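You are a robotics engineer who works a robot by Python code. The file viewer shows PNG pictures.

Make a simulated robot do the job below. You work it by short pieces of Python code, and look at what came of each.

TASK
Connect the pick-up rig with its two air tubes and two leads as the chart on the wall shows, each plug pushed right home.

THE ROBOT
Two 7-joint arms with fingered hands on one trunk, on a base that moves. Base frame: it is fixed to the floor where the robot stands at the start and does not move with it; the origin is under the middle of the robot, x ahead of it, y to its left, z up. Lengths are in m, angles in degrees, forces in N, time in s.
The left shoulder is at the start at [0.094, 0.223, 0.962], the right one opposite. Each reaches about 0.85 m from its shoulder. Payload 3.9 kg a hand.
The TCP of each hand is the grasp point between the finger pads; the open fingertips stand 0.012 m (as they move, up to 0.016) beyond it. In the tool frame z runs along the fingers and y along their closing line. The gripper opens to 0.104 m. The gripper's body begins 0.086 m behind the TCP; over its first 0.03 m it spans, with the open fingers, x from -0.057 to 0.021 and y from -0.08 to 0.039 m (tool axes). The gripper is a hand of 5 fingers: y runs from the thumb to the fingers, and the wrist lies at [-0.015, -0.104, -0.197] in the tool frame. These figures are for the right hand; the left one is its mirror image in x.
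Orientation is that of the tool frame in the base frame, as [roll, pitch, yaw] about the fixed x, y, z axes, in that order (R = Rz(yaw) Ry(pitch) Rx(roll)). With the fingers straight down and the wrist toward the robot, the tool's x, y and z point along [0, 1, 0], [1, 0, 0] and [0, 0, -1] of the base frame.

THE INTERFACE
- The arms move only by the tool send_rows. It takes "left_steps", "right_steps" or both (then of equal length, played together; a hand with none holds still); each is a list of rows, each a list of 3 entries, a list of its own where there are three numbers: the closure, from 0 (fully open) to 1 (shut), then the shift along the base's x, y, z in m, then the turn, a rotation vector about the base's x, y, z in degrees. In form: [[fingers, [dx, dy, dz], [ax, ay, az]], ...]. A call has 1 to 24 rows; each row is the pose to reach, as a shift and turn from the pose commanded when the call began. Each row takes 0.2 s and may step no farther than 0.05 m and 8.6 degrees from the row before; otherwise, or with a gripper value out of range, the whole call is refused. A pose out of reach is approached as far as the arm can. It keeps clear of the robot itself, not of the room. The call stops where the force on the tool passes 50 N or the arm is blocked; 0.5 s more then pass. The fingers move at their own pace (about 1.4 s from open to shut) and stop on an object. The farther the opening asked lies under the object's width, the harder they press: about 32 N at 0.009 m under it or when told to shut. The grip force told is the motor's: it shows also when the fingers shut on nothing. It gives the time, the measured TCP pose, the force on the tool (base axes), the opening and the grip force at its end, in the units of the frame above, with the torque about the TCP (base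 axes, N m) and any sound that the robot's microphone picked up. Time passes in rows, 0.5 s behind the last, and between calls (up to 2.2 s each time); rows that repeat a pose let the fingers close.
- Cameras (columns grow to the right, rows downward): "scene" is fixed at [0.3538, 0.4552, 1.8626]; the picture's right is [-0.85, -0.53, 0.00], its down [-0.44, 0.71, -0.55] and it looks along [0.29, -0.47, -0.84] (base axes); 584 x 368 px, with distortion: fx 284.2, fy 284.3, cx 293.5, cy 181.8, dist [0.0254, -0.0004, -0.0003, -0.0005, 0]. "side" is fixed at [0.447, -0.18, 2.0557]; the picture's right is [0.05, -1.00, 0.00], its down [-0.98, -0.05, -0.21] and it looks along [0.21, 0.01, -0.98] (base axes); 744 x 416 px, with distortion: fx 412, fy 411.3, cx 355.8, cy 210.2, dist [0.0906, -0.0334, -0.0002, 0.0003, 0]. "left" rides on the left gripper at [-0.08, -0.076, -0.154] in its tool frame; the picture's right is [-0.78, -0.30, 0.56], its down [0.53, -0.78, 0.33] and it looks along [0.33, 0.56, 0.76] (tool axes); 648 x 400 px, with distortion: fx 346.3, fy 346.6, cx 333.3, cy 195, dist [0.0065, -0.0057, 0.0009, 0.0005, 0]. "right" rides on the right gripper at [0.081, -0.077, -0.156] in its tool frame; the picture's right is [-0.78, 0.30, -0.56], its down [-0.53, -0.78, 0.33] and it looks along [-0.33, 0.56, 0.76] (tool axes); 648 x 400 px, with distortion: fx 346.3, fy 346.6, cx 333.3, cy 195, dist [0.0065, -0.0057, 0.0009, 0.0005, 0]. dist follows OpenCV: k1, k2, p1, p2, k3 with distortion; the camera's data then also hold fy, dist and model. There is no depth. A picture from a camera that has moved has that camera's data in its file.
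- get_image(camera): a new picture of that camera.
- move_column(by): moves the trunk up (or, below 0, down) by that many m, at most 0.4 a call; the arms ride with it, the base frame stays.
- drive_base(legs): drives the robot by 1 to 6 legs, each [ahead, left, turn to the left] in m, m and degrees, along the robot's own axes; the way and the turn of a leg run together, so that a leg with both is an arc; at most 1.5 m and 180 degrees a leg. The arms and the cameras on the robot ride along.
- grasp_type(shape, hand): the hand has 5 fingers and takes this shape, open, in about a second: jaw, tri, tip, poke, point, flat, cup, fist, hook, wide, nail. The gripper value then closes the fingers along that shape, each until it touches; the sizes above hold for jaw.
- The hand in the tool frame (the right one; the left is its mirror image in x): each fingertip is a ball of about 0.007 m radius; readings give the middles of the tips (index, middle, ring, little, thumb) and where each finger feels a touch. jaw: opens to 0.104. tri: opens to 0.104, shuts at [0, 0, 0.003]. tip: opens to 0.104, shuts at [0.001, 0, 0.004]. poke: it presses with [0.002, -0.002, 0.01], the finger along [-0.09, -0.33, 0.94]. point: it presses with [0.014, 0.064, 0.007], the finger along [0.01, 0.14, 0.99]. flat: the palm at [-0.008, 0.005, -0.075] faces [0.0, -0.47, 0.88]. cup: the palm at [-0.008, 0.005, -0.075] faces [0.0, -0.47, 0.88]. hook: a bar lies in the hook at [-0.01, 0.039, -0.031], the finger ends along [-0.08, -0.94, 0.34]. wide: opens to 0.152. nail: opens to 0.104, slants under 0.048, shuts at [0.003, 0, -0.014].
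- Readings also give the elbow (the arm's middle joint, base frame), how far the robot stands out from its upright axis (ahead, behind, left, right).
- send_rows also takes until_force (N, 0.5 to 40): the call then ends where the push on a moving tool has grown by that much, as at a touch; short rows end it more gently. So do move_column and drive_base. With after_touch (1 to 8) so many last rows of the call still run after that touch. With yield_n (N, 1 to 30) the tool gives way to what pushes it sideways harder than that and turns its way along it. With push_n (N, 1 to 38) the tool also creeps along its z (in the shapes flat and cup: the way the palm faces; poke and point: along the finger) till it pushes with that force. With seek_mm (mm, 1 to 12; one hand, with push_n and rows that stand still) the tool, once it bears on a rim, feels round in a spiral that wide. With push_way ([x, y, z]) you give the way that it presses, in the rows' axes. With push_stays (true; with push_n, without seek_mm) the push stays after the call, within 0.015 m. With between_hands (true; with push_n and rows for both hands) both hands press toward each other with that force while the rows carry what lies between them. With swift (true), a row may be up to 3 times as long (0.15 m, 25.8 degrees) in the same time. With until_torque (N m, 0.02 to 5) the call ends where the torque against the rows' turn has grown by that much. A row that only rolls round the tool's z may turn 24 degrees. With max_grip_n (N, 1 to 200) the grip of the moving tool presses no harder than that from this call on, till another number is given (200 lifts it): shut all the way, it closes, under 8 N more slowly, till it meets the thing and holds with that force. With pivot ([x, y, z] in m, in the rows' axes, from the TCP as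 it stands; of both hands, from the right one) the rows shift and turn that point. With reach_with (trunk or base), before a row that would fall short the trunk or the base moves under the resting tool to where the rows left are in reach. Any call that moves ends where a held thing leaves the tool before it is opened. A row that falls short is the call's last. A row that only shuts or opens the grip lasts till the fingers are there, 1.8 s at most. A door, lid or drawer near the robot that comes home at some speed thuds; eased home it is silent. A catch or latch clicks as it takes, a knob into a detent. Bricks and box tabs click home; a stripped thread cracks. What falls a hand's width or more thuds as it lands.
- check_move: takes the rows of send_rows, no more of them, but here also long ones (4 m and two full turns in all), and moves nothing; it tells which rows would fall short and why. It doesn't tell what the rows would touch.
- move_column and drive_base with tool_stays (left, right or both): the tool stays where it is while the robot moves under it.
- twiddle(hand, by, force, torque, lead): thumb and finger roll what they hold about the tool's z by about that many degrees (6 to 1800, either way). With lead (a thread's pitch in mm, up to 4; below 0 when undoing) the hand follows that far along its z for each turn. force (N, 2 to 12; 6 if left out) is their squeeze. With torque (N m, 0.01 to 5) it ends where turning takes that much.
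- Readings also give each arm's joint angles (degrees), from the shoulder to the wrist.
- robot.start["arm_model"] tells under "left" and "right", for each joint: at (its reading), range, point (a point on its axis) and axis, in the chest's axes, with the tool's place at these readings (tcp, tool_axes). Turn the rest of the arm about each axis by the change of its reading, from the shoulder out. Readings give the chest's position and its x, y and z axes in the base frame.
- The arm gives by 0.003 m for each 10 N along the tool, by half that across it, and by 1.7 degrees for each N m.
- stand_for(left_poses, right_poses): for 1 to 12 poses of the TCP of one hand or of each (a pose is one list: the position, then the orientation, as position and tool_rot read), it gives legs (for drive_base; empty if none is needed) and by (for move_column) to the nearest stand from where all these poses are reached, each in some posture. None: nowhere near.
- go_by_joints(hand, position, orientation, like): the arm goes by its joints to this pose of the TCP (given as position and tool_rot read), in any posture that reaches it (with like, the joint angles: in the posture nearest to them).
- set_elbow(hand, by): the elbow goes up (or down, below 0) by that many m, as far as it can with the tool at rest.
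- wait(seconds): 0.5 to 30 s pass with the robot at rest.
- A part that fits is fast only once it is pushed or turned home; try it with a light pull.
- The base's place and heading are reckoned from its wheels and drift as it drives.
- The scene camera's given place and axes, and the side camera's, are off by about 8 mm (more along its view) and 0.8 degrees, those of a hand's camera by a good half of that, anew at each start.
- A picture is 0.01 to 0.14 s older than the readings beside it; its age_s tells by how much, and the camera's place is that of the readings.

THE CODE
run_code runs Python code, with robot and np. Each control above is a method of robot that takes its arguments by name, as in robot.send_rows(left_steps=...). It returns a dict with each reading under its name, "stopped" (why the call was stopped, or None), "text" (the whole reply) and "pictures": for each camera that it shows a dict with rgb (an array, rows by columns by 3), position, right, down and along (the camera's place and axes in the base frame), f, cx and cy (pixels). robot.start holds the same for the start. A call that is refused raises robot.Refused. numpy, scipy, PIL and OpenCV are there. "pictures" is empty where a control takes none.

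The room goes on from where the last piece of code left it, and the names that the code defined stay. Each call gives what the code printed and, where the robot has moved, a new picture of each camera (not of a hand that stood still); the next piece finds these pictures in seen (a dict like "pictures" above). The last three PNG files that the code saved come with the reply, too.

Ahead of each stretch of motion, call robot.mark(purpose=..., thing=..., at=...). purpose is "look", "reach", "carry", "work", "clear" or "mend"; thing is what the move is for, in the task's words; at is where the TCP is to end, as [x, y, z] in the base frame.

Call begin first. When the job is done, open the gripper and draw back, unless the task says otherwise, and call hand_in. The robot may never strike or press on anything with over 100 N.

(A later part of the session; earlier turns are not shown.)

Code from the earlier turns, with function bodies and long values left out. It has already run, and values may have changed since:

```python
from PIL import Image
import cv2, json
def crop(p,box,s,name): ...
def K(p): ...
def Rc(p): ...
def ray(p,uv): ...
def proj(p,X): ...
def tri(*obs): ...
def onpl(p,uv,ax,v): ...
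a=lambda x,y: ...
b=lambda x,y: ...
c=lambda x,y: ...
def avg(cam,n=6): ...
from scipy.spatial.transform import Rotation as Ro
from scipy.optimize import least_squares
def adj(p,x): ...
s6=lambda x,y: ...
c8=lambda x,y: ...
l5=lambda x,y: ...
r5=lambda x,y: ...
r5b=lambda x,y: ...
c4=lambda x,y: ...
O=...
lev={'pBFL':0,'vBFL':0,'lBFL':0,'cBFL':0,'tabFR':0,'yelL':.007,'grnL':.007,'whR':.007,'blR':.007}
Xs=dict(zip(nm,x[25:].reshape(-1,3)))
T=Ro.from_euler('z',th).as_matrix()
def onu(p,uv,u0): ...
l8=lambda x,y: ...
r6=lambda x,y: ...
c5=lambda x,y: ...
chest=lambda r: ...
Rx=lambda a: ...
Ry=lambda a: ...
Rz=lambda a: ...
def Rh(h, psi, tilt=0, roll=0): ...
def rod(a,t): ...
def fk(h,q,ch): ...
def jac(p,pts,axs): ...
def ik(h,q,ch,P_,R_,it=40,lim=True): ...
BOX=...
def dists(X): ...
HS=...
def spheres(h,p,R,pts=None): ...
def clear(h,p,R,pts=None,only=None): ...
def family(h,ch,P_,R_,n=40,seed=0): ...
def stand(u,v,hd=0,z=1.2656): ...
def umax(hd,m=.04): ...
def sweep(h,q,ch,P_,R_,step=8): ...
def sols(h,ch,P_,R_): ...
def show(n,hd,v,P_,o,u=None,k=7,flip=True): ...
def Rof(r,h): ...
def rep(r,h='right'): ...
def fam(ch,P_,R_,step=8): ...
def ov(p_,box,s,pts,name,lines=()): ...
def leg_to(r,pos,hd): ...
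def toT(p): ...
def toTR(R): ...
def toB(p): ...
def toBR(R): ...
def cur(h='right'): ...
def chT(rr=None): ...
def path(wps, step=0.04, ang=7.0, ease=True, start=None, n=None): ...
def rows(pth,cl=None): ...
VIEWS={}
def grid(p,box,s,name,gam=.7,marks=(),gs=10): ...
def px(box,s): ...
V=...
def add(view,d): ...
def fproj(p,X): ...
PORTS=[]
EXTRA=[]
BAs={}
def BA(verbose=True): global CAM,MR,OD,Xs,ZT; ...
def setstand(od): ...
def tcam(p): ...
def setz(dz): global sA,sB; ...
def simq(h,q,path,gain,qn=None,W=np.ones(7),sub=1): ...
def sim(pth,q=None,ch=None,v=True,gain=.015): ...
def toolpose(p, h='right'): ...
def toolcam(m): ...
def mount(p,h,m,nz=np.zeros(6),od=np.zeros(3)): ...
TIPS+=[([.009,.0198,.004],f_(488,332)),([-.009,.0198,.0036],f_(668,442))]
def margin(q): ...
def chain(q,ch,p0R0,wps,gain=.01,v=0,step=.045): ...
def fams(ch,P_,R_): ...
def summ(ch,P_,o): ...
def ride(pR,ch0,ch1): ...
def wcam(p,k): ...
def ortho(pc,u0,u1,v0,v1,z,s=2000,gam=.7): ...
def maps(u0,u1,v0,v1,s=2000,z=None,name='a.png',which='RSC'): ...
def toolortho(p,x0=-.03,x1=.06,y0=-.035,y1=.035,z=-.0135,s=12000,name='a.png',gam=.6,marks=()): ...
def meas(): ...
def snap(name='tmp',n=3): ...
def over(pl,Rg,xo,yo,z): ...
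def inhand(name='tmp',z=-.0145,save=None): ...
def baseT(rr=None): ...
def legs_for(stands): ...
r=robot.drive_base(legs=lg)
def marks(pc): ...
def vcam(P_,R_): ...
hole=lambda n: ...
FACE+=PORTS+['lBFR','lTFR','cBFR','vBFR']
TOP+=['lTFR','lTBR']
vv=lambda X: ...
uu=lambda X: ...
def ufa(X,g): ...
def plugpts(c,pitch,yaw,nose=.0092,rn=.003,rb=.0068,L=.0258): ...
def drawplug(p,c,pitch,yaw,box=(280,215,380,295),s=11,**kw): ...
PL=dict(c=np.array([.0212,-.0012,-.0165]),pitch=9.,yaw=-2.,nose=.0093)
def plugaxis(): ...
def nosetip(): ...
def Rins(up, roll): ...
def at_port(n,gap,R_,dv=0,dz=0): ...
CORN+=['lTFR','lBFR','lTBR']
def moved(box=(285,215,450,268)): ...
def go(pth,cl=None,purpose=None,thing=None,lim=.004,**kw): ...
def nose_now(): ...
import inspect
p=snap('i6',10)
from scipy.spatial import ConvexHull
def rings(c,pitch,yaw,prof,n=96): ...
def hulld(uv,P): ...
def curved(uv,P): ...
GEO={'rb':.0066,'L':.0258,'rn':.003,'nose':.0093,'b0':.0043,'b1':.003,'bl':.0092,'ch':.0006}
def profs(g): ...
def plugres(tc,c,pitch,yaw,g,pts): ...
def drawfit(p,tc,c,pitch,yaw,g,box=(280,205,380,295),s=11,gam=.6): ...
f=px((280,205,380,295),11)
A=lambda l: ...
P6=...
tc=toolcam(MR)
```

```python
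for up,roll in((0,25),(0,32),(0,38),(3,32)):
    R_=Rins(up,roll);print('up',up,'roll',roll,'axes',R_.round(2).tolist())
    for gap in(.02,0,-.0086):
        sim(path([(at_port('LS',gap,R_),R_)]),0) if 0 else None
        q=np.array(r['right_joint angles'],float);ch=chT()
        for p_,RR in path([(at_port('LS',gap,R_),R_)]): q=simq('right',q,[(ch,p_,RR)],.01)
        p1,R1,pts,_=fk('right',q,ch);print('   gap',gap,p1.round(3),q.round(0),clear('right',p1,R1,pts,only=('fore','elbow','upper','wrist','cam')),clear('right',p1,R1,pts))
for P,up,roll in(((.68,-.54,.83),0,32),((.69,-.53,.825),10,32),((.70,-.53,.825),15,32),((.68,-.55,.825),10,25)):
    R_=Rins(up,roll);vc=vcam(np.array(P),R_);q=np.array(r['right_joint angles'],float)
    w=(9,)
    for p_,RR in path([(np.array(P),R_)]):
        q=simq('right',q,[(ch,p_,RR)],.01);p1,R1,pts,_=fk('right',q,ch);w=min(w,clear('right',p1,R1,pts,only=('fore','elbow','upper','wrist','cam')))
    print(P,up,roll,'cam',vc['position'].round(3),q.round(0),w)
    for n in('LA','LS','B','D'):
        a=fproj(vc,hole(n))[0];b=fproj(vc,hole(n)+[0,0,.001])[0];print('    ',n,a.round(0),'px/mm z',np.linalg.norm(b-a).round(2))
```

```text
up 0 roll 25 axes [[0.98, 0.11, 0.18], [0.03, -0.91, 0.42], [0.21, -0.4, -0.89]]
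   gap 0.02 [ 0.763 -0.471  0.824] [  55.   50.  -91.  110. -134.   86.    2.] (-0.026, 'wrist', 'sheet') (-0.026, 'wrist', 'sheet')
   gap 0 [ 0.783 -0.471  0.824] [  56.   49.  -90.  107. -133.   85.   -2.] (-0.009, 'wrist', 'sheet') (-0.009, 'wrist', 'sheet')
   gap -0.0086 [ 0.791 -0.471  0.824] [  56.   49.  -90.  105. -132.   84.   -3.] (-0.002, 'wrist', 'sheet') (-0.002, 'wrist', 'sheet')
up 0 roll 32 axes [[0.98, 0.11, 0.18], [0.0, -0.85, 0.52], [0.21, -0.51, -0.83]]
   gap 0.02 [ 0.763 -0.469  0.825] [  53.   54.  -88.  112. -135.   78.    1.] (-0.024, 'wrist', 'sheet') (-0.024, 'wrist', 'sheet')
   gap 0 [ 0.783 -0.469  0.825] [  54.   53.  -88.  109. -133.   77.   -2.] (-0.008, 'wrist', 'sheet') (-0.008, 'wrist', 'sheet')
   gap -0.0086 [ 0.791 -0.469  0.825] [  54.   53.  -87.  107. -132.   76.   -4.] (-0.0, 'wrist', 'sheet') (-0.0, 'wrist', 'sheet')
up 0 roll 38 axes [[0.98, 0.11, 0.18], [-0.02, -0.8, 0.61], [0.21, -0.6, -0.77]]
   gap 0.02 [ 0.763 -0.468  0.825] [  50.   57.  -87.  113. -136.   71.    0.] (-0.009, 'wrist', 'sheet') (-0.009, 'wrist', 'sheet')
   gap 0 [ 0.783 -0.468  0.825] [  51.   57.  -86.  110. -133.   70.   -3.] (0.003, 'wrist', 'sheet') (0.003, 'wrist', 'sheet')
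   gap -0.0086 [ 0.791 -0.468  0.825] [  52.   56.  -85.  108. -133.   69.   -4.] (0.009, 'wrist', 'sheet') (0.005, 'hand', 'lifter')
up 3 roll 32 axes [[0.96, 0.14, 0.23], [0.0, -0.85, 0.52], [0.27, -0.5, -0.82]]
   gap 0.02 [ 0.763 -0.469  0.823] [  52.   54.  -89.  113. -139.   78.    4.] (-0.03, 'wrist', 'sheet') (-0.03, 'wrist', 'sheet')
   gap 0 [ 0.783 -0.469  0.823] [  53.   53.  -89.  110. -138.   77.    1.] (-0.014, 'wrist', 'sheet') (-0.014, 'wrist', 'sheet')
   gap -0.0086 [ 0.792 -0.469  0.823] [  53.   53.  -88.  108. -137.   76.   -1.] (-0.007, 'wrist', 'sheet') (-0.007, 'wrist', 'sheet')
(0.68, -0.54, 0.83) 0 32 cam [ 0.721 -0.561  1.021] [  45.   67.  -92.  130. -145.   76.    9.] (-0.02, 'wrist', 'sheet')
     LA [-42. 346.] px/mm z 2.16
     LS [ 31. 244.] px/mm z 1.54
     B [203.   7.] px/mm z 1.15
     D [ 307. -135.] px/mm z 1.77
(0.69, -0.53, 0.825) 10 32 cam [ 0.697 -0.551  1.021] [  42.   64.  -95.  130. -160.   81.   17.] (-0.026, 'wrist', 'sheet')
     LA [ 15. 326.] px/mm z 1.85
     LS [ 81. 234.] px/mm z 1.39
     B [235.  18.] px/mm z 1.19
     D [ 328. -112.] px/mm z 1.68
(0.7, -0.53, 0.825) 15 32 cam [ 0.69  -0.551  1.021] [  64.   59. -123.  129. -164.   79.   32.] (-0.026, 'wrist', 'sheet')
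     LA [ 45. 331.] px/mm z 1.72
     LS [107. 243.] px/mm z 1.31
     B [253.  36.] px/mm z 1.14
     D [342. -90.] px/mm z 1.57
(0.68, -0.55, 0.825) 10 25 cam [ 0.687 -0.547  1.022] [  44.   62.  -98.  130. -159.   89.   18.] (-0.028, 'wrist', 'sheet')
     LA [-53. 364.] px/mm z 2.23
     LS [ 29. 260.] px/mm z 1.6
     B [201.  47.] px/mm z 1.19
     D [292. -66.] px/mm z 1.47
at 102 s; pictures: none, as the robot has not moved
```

```python
def test(wps,q=None,ch=None,start=None,only=('fore','elbow','upper','wrist','cam'),**kw):
    q=np.array(r['right_joint angles'] if q is None else q,float);ch=ch or chT();w=(9,);w2=(9,);ms=0;pth=path(wps,start=start,**kw)
    for p_,RR in pth:
        q=simq('right',q,[(ch,p_,RR)],.01);p1,R1,pts,_=fk('right',q,ch);w=min(w,clear('right',p1,R1,pts,only=only));w2=min(w2,clear('right',p1,R1,pts));ms=max(ms,np.linalg.norm(p1-p_))
    print('   rows',len(pth),'q',q.round(0),'el',pts[3].round(2),w,w2,'miss %.3f'%ms);return q
for roll in(42,46,50):
    R_=Rins(0,roll)
    for P,up in(((.71,-.50,.826),6),((.70,-.51,.826),8),((.72,-.49,.826),12)):
        Rl=Rins(up,roll);print(roll,P,up);q=test([(cur()[0]+[0,-.01,.003],Rins(-10,roll-8)),(np.array(P),Rl)]);vc=vcam(np.array(P),Rl)
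        print('     cam',vc['position'].round(3),[(n,fproj(vc,hole(n))[0].round(0).tolist(),np.linalg.norm(fproj(vc,hole(n)+[0,0,.001])[0]-fproj(vc,hole(n))[0]).round(2)) for n in('LA','LS','B','D')])
    test([(at_port('LS',.015,R_),R_),(at_port('LS',-.0086,R_),R_)],q=q,start=(np.array(P),Rl))
```

```text
42 (0.71, -0.5, 0.826) 6
   rows 6 q [  41.   65.  -88.  126. -154.   67.   12.] el [ 0.62 -0.83  1.15] (0.001, 'wrist', 'sheet') (0.001, 'wrist', 'sheet') miss 0.000
     cam [ 0.732 -0.554  1.014] [('LA', [91.0, 292.0], np.float64(1.52)), ('LS', [144.0, 207.0], np.float64(1.14)), ('B', [294.0, -33.0], np.float64(1.21)), ('D', [408.0, -215.0], np.float64(2.32))]
42 (0.7, -0.51, 0.826) 8
   rows 6 q [  39.   67.  -89.  128. -160.   67.   15.] el [ 0.62 -0.84  1.15] (-0.0, 'wrist', 'sheet') (-0.0, 'wrist', 'sheet') miss 0.000
     cam [ 0.715 -0.564  1.015] [('LA', [72.0, 293.0], np.float64(1.61)), ('LS', [123.0, 210.0], np.float64(1.27)), ('B', [267.0, -23.0], np.float64(1.24)), ('D', [377.0, -200.0], np.float64(2.2))]
42 (0.72, -0.49, 0.826) 12
   rows 7 q [  39.   63.  -89.  125. -163.   69.   16.] el [ 0.63 -0.82  1.14] (-0.003, 'wrist', 'sheet') (-0.003, 'wrist', 'sheet') miss 0.000
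     cam [ 0.722 -0.544  1.015] [('LA', [126.0, 281.0], np.float64(1.37)), ('LS', [177.0, 199.0], np.float64(1.05)), ('B', [322.0, -30.0], np.float64(1.25)), ('D', [432.0, -202.0], np.float64(2.25))]
   rows 4 q [  50.   58.  -84.  109. -132.   64.   -5.] el [ 0.66 -0.79  1.15] (-0.001, 'wrist', 'sheet') (-0.001, 'wrist', 'sheet') miss 0.000
46 (0.71, -0.5, 0.826) 6
   rows 7 q [  38.   68.  -87.  125. -156.   60.   12.] el [ 0.62 -0.84  1.15] (0.008, 'wrist', 'sheet') (0.008, 'wrist', 'sheet') miss 0.000
     cam [ 0.732 -0.566  1.01 ] [('LA', [98.0, 287.0], np.float64(1.53)), ('LS', [146.0, 206.0], np.float64(1.21)), ('B', [292.0, -42.0], np.float64(1.22)), ('D', [416.0, -248.0], np.float64(2.58))]
46 (0.7, -0.51, 0.826) 8
   rows 7 q [  35.   69.  -87.  127. -161.   60.   15.] el [ 0.61 -0.85  1.16] (0.007, 'wrist', 'sheet') (0.007, 'wrist', 'sheet') miss 0.000
     cam [ 0.716 -0.576  1.011] [('LA', [80.0, 288.0], np.float64(1.6)), ('LS', [126.0, 209.0], np.float64(1.32)), ('B', [265.0, -31.0], np.float64(1.26)), ('D', [382.0, -230.0], np.float64(2.42))]
46 (0.72, -0.49, 0.826) 12
   rows 7 q [  20.   63.  -67.  125. -164.   65.    7.] el [ 0.59 -0.84  1.11] (0.007, 'wrist', 'sheet') (0.007, 'wrist', 'sheet') miss 0.001
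     cam [ 0.723 -0.556  1.011] [('LA', [131.0, 276.0], np.float64(1.39)), ('LS', [178.0, 198.0], np.float64(1.11)), ('B', [323.0, -39.0], np.float64(1.26)), ('D', [444.0, -236.0], np.float64(2.5))]
   rows 4 q [  33.   58.  -64.  109. -135.   65.  -12.] el [ 0.62 -0.8   1.11] (0.013, 'wrist', 'sheet') (0.004, 'hand', 'lifter') miss 0.000
50 (0.71, -0.5, 0.826) 6
   rows 7 q [  35.   70.  -85.  125. -157.   54.   12.] el [ 0.61 -0.85  1.16] (0.01, 'wrist', 'sheet') (0.01, 'hand', 'table') miss 0.000
     cam [ 0.733 -0.579  1.005] [('LA', [104.0, 282.0], np.float64(1.54)), ('LS', [147.0, 205.0], np.float64(1.27)), ('B', [290.0, -50.0], np.float64(1.23)), ('D', [424.0, -286.0], np.float64(2.86))]
50 (0.7, -0.51, 0.826) 8
   rows 7 q [  32.   71.  -85.  127. -163.   54.   16.] el [ 0.6  -0.85  1.16] (0.009, 'wrist', 'sheet') (0.009, 'hand', 'table') miss 0.000
     cam [ 0.716 -0.589  1.006] [('LA', [88.0, 282.0], np.float64(1.59)), ('LS', [128.0, 207.0], np.float64(1.37)), ('B', [262.0, -38.0], np.float64(1.29)), ('D', [386.0, -264.0], np.float64(2.68))]
50 (0.72, -0.49, 0.826) 12
   rows 8 q [  -4.   57.  -39.  124. -164.   62.   -7.] el [ 0.52 -0.85  1.08] (0.01, 'wrist', 'sheet') (0.006, 'hand', 'table') miss 0.000
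     cam [ 0.724 -0.569  1.006] [('LA', [136.0, 272.0], np.float64(1.41)), ('LS', [180.0, 197.0], np.float64(1.17)), ('B', [323.0, -49.0], np.float64(1.29)), ('D', [456.0, -273.0], np.float64(2.79))]
   rows 4 q [  15.   52.  -40.  109. -137.   69.  -23.] el [ 0.58 -0.81  1.07] (0.027, 'wrist', 'sheet') (0.004, 'hand', 'lifter') miss 0.000
at 102 s; pictures: none, as the robot has not moved
```

```python
Rl=Rins(6,46);P=np.array([.706,-.51,.828])
wps=[(cur()[0]+[0,-.018,.004],Rins(-10,38)),(P,Rl)];test(wps)
go(path(wps,ang=6.5),1,'look','LIFTER SENSE port')
p=snap('j1',10);print(r['right_touch'],r['right_grip_width']);pc=tcam(p)
grid(p,(0,0,648,400),2,'a.png',gam=.55,marks=marks(pc)+[fproj(pc,hole(n))[0] for n in('LA','LS','B')],gs=20)
Image.fromarray(drawfit(p,toolcam(MR),PL['c'],PL['pitch'],PL['yaw'],GEO)).save('b.png')
```

```text
rows 7 q [  37.   70.  -87.  126. -156.   59.   12.] el [ 0.61 -0.85  1.16] (0.008, 'wrist', 'sheet') (0.008, 'wrist', 'sheet') miss 0.000
t 103.9 stopped None | pos [0.737, -0.4591, 0.8275] T [ 0.7058 -0.5058  0.8275] rot [-133.8, -18.1, 0.4] F [0.2, -0.1, -0.1] w 0.0059 12.9 q [37.1, 69.7, -87.2, 126.8, -157.1, 59.3, 12.8] el [0.6677, -0.8008, 1.1641] chest [0.3135, -0.3945, 1.2663]
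    right_touch : [[0.0031, 0.0045, -0.0121], None, None, None, [0.0022, -0.008, -0.0106]]
    right joints allow a turn about the tool's z of : [320.0, 0.0]
   now [ 0.7056 -0.5079  0.8275] aim [ 0.706 -0.51   0.828] elbow [ 0.61 -0.85  1.16] (0.06, 'wrist', 'sheet')
[[0.0031, 0.0045, -0.0121], None, None, None, [0.0022, -0.008, -0.0106]] 0.0059
at 104 s; pictures: scene, right, side, a.png, b.png
```

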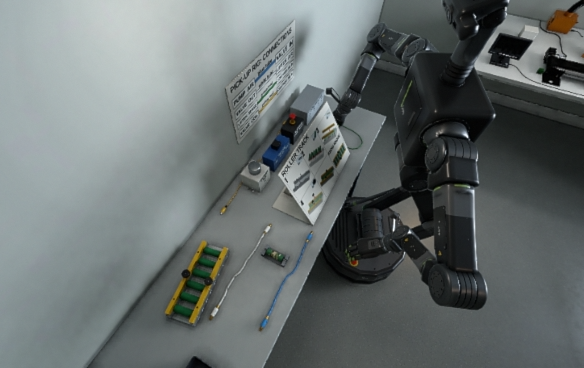

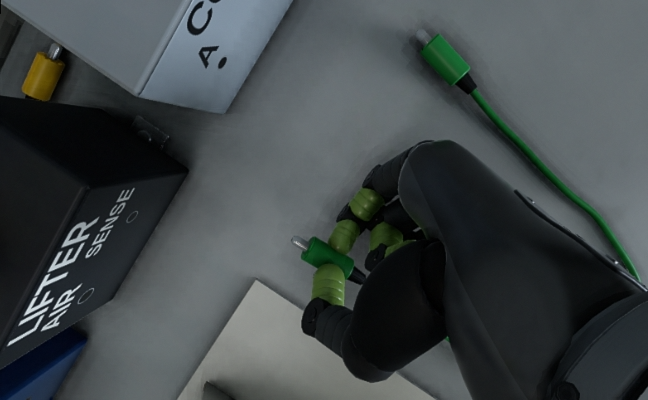

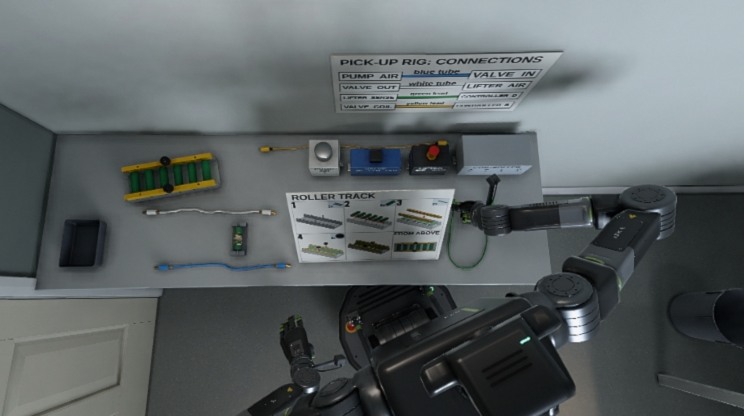

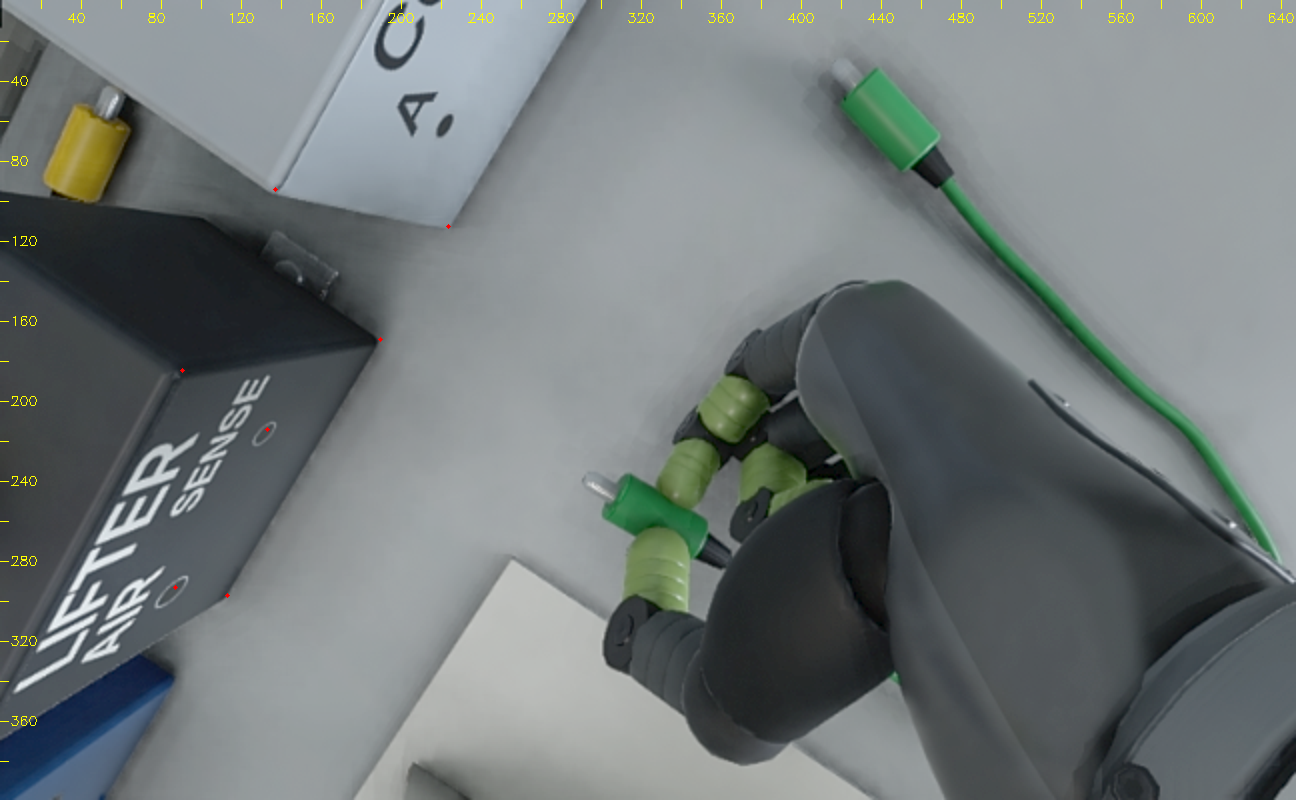

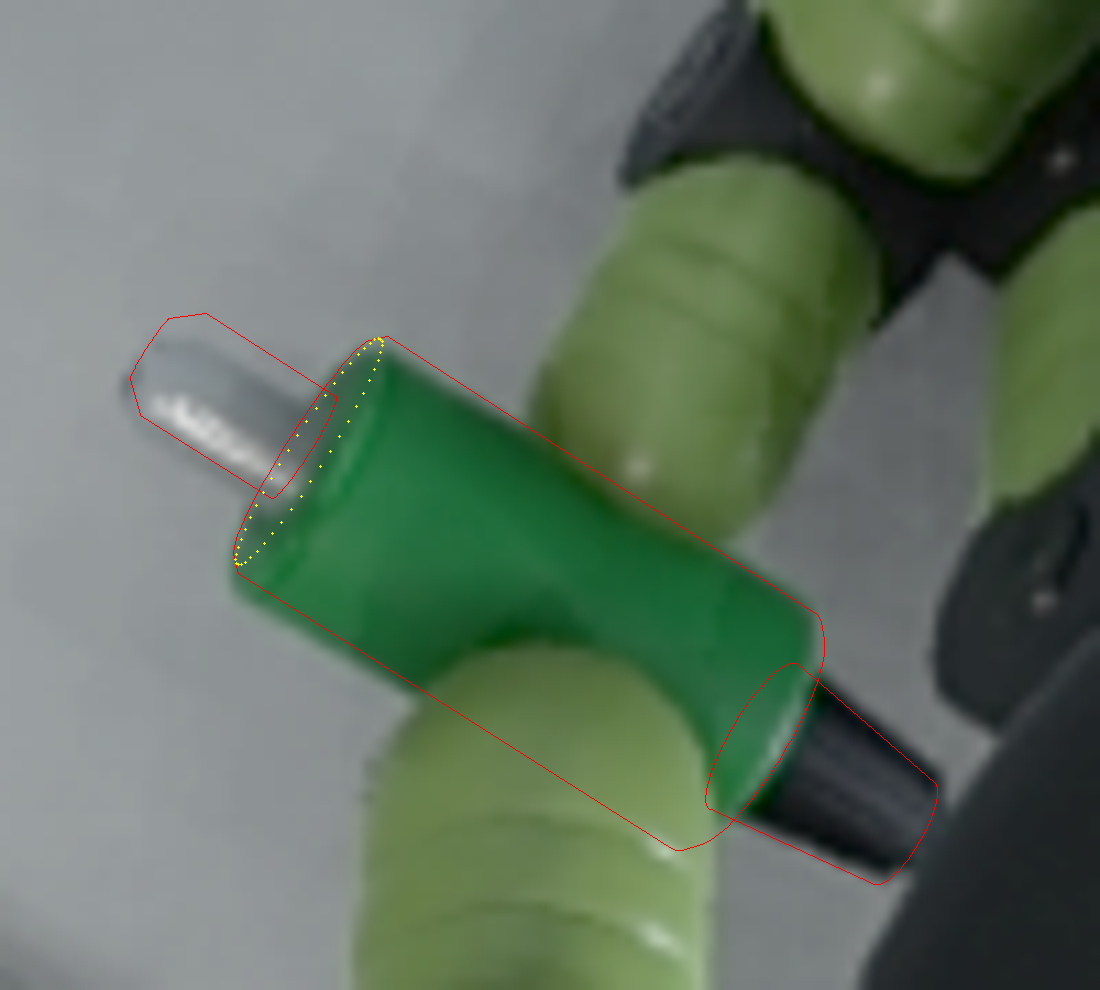

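```python
p=snap('j1',16);pc=tcam(p)
grid(p,(70,155,200,250),9,'a.png',gam=.45,marks=marks(pc)+[fproj(pc,hole(n))[0] for n in('LA','LS')])
grid(p,(125,35,245,125),9,'b.png',gam=.8,marks=marks(pc))
grid(p,(50,265,140,350),11,'c.png',gam=.45,marks=marks(pc)+[fproj(pc,hole(n))[0] for n in('LA','LS')])
```

```text
at 104 s; pictures: a.png, b.png, c.png
```

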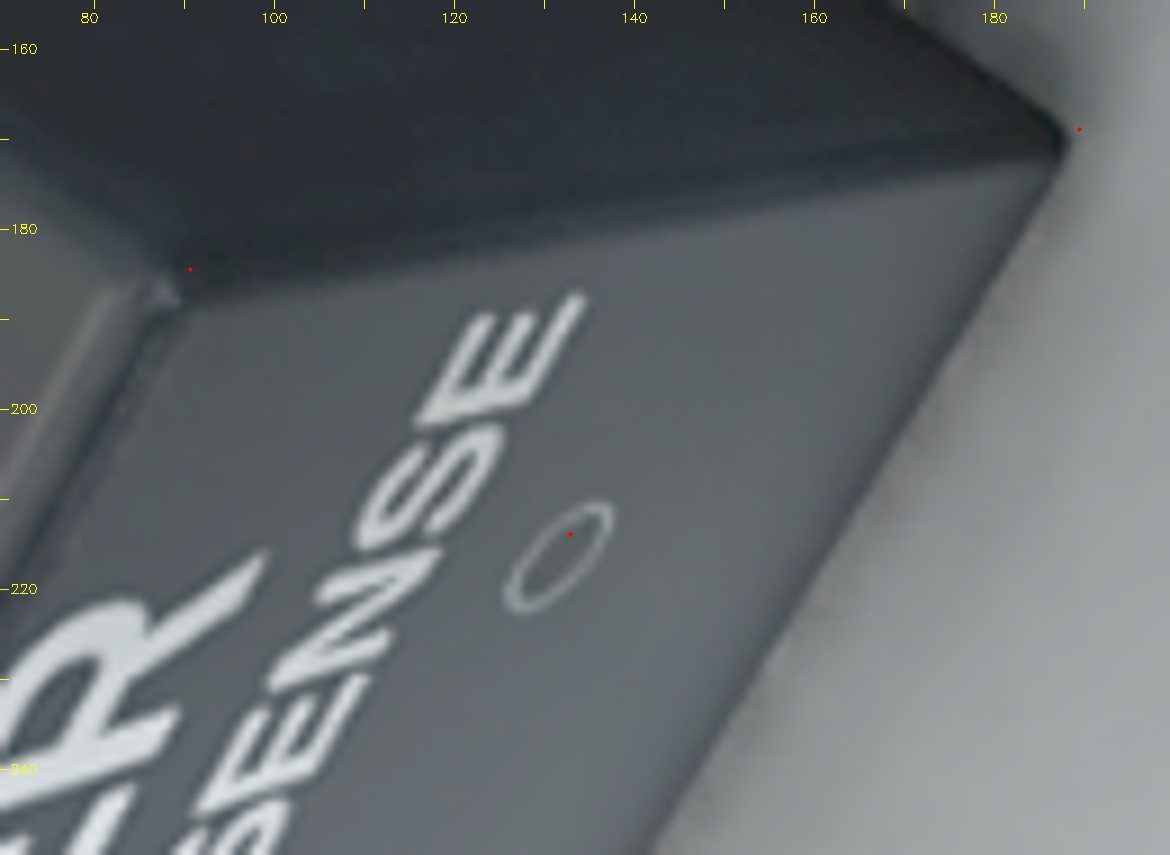

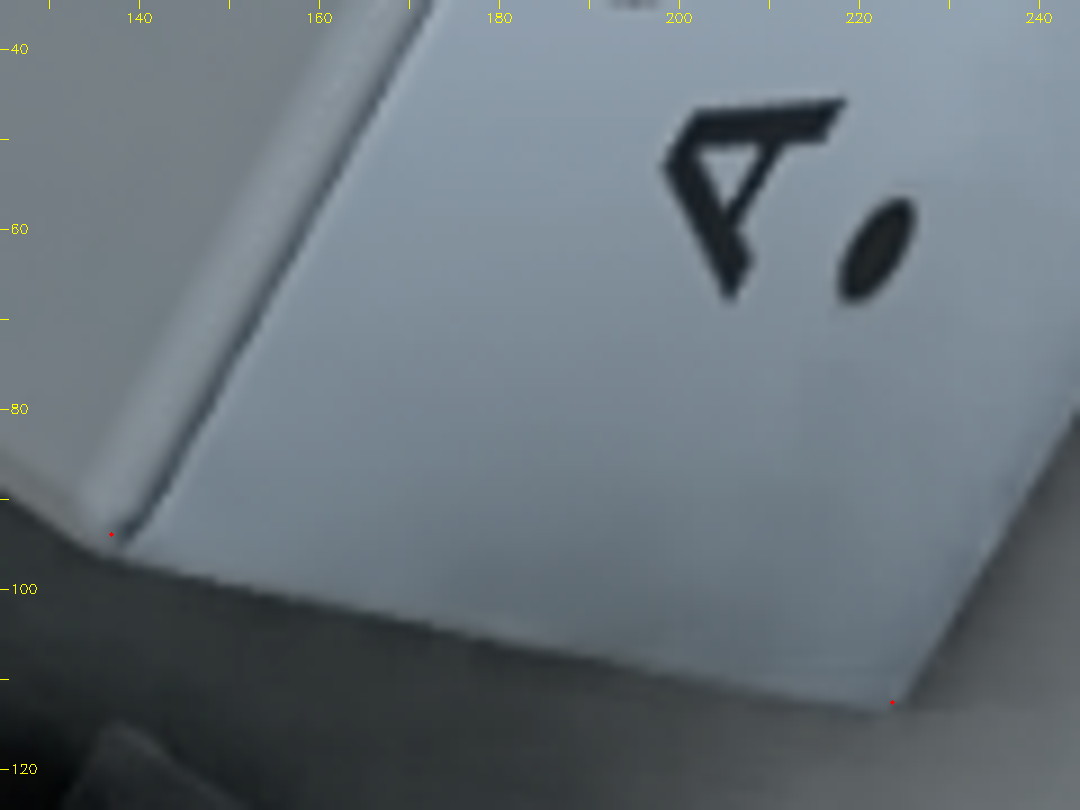

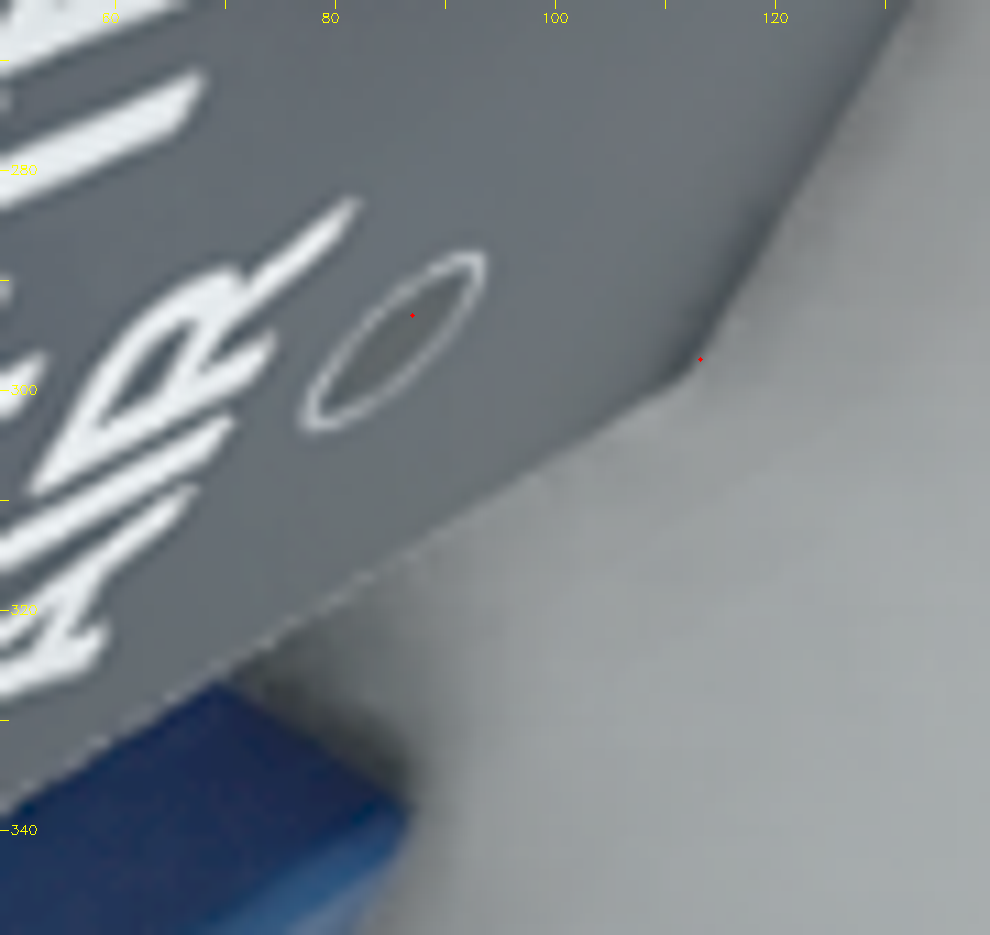

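```python
from scipy.ndimage import map_coordinates,gaussian_filter
print(BOX); print(HS)
BX={'pump':[.8083,.8963,-.172,-.083],'valve':[.8083,.8655,-.3556,-.2070],'lifter':[.8083,.876,-.5010,-.3930],'ctrl':[.8083,.9055,-.7402,-.5425]};BZ=[.8,.8817];RR=.002
def edges(bx,bz,C,rr=RR):
    # silhouette edges of the rounded boxes seen from C: (key, axis end A, axis end B, outward)
    out=[]
    for n,(u0,u1,v0,v1) in bx.items():
        lo=np.array([u0,v0,bz[0]]);hi=np.array([u1,v1,bz[1]])
        for ax in range(3):
            a,b=[k for k in range(3) if k!=ax]
            for sa in(0,1):
                for sb in(0,1):
                    fa=(C[a]>hi[a]) if sa else (C[a]<lo[a]);fb=(C[b]>hi[b]) if sb else (C[b]<lo[b])
                    if fa!=fb: out.append((n,ax,sa,sb))
    return out
def edgepts(key,t,bx,bz,C,rr=RR):
    n,ax,sa,sb=key;u0,u1,v0,v1=bx[n];lo=np.array([u0,v0,bz[0]])+rr;hi=np.array([u1,v1,bz[1]])-rr;a,b=[k for k in range(3) if k!=ax]
    P=np.zeros((len(t),3));P[:,ax]=lo[ax]+t*(hi[ax]-lo[ax]);P[:,a]=(hi if sa else lo)[a];P[:,b]=(hi if sb else lo)[b]
    e=np.eye(3)[ax];o=np.zeros(3);o[a]=sa*2-1;o[b]=sb*2-1;nn=np.cross(e,P[0]-C);nn/=np.linalg.norm(nn);nn*=np.sign(nn@o)
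    return P+rr*nn,e,nn
def hitbox(C,P,lo,hi):
    d=P-C;t0=(lo-C)/d;t1=(hi-C)/d;a=np.minimum(t0,t1).max(1);b=np.maximum(t0,t1).min(1);return (a<b)&(a<.985)&(b>0)
def hidden(C,P,own,bx,bz):
    h=np.zeros(len(P),bool)
    for n,(u0,u1,v0,v1) in bx.items():
        if n!=own:h|=hitbox(C,P,np.array([u0,v0,bz[0]])-.001,np.array([u1,v1,bz[1]])+.001)
    for lo,hi in TOPS:h|=hitbox(C,P,np.array(lo),np.array(hi))
    # the sheet
    n_=np.cross([0,1,0],[.151,0,.26]);t=((np.array([.538,0,.806])-C)@n_)/((P-C)@n_);X=C+(P-C)*t[:,None];h|=(t>0)&(t<1)&(X[:,1]<-.04)&(X[:,1]>-.472)&(X[:,2]<1.07)&(X[:,2]>.8)
    return h
TOPS=[((.815,-.472,.885),(.868,-.421,.94)),((.815,-.16,.885),(.885,-.095,.93)),((.815,-.305,.885),(.86,-.255,.92))]
HM=np.zeros((400,648),np.uint8);cv2.fillPoly(HM,[np.array([(285,228),(325,212),(362,158),(425,132),(465,136),(525,183),(648,280),(648,400),(470,400),(440,362),(375,390),(340,372),(295,330),(300,275)],np.int32)],1)
def measure(p,pc,bx,bz,w=3.,mask=HM,thr=1.2):
    im=gaussian_filter(255*(p['rgb']/255.)**.8,(.5,.5,0));H_,W_=im.shape[:2];C=pc['position'];obs=[]
    for key in edges(bx,bz,C):
        P,e,nn=edgepts(key,np.array([0,1.]),bx,bz,C);L=np.linalg.norm(P[1]-P[0]);N=int(L/.004);t=(np.arange(N)+1)/(N+1);P,e,nn=edgepts(key,t,bx,bz,C)
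        ok=((P-C)@pc['along']>.03)&~hidden(C,P,key[0],bx,bz);uv=fproj(pc,P);ok&=(uv[:,0]>6)&(uv[:,0]<W_-7)&(uv[:,1]>6)&(uv[:,1]<H_-7)&(((P-C)@pc['along'])/np.linalg.norm(P-C,axis=1)>.6)
        tg=fproj(pc,P+e*.0005)-uv;tg/=np.linalg.norm(tg,axis=1)[:,None];nr=np.c_[-tg[:,1],tg[:,0]];rows_=[]
        for i in np.where(ok)[0]:
            if mask is not None and mask[int(uv[i,1]),int(uv[i,0])]:continue
            s=np.arange(-w-.5,w+.51,.125);pts=uv[i]+s[:,None,None]*nr[i]+np.arange(-2,2.1,1)[None,:,None]*tg[i]
            pr=np.stack([map_coordinates(im[...,c],[pts[...,1],pts[...,0]],order=3,mode='nearest',prefilter=False).mean(1) for c in range(3)],1)
            g=np.linalg.norm(pr[8:]-pr[:-8],axis=1)/1.73;k=g.argmax()
            if g[k]<thr or k in(0,len(g)-1):continue
            ww=np.clip(g-.7*g[k],0,None)*(abs(np.arange(len(g))-k)<10);rows_.append((t[i],*(uv[i]+nr[i]*(ww@s[4:-4]/ww.sum())),*nr[i],g[k]))
        if rows_:obs.append((key,np.array(rows_)))
    return obs
def edgeres(pc,obs,bx,bz,rr=RR):
    return [((fproj(pc,edgepts(k,o[:,0],bx,bz,pc['position'],rr)[0])-o[:,1:3])*o[:,3:5]).sum(1) for k,o in obs]
def nudge(pc,x,c):
    q=dict(pc);M=Ro.from_rotvec(x[3:]).as_matrix();q['position']=c+M@(pc['position']-c)+x[:3]
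    for k in('right','down','along'):q[k]=M@pc[k]
    return q
def drawedges(p,pc,obs,bx,bz,name,s=2,box=(0,0,648,400),gam=.55):
    im=np.array(Image.fromarray((255*(p['rgb']/255.)**gam).astype(np.uint8)).crop(box).resize((int((box[2]-box[0])*s),int((box[3]-box[1])*s)),Image.BICUBIC))
    for (k,o),e in zip(obs,edgeres(pc,obs,bx,bz)):
        for uv,ee in zip(o[:,1:3],e):cv2.circle(im,tuple(((uv+.5-box[:2])*s).round().astype(int).tolist()),1,(0,255,0) if abs(ee)<.5 else (255,255,0) if abs(ee)<1 else (255,0,0),-1)
    Image.fromarray(im).save(name)
for nm,fn in(('j1','a.png'),('h4','b.png'),('i6','c.png')):
    p=VIEWS[nm];pc=tcam(p);ob=measure(p,pc,BX,BZ,w=4);drawedges(p,pc,ob,BX,BZ,fn)
    print(nm,[(k,len(e),round(float(np.median(e)),1),round(float(np.median(o[:,5])))) for (k,o),e in zip(ob,edgeres(pc,ob,BX,BZ))])
```

```text
{'pump': ([0.8078, -0.172, 0.78], [0.899, -0.082, 0.882]), 'dome': ([0.827, -0.153, 0.86], [0.88, -0.101, 0.91]), 'valve': ([0.8078, -0.357, 0.78], [0.869, -0.207, 0.882]), 'coil': ([0.822, -0.3, 0.86], [0.858, -0.265, 0.905]), 'lifter': ([0.8078, -0.501, 0.78], [0.885, -0.394, 0.882]), 'cup': ([0.825, -0.466, 0.86], [0.86, -0.432, 0.938]), 'ctl': ([0.8078, -0.74, 0.78], [0.908, -0.544, 0.882]), 'wall': ([0.943, -2, 0], [2, 2, 3]), 'table': ([0.466, -0.8, 0.74], [0.96, 0.72, np.float64(0.7996393694064292)]), 'plate': ([0.535, -0.467, 0.78], [0.722, -0.043, np.float64(0.8116393694064292)]), 'track': ([0.74, 0.2, 0.78], [0.9, 0.5, 0.856]), 'cradle': ([0.555, 0.106, 0.78], [0.66, 0.158, 0.84])}
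[[ 0.008  0.032 -0.03   0.01 ]
 [-0.011  0.02  -0.026  0.01 ]
 [-0.028  0.02  -0.028  0.01 ]
 [-0.044  0.018 -0.034  0.01 ]
 [ 0.009  0.033 -0.06   0.011]
 [-0.046  0.025 -0.06   0.012]
 [ 0.002 -0.042 -0.03   0.011]
 [ 0.    -0.052 -0.065  0.017]
 [ 0.    -0.055 -0.095  0.022]
 [-0.002  0.    -0.09   0.024]
 [-0.034  0.    -0.09   0.024]
 [-0.002 -0.03  -0.115  0.025]
 [-0.032 -0.03  -0.115  0.025]
 [-0.015 -0.055 -0.135  0.035]
 [-0.015 -0.075 -0.16   0.035]
 [ 0.081 -0.08  -0.16   0.028]
 [ 0.045 -0.075 -0.158  0.015]]
j1 [(('valve', 0, 0, 0), 2, -1.8, 5), (('valve', 1, 0, 0), 9, 1.0, 6), (('lifter', 0, 0, 0), 9, -0.9, 6), (('lifter', 1, 0, 0), 25, 1.7, 15), (('lifter', 2, 0, 1), 18, 2.6, 19), (('lifter', 2, 1, 0), 13, -0.7, 22), (('ctrl', 0, 1, 1), 15, 3.3, 24), (('ctrl', 1, 0, 0), 17, 2.8, 24), (('ctrl', 2, 0, 1), 19, 2.7, 21)]
h4 [(('valve', 0, 0, 0), 2, -2.7, 4), (('valve', 1, 0, 0), 3, -1.6, 11), (('lifter', 0, 0, 0), 15, -0.7, 8), (('lifter', 1, 0, 0), 25, 1.7, 8), (('lifter', 1, 1, 1), 7, -1.6, 21), (('lifter', 2, 0, 1), 16, 1.7, 11), (('lifter', 2, 1, 0), 18, 1.1, 18), (('ctrl', 0, 0, 1), 5, -0.8, 22), (('ctrl', 0, 1, 0), 22, 0.5, 8), (('ctrl', 1, 0, 0), 48, 1.7, 28), (('ctrl', 1, 1, 1), 4, -2.6, 25), (('ctrl', 2, 0, 0), 18, -1.4, 21), (('ctrl', 2, 1, 1), 19, 1.3, 9)]
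i6 [(('lifter', 0, 0, 1), 2, -2.6, 2), (('lifter', 1, 0, 1), 2, 3.3, 6), (('lifter', 1, 1, 1), 2, -0.6, 22), (('ctrl', 0, 1, 0), 12, -1.0, 4), (('ctrl', 1, 0, 1), 8, 3.1, 11), (('ctrl', 2, 0, 1), 19, -1.9, 20)]
at 104 s; pictures: a.png, b.png, c.png
```

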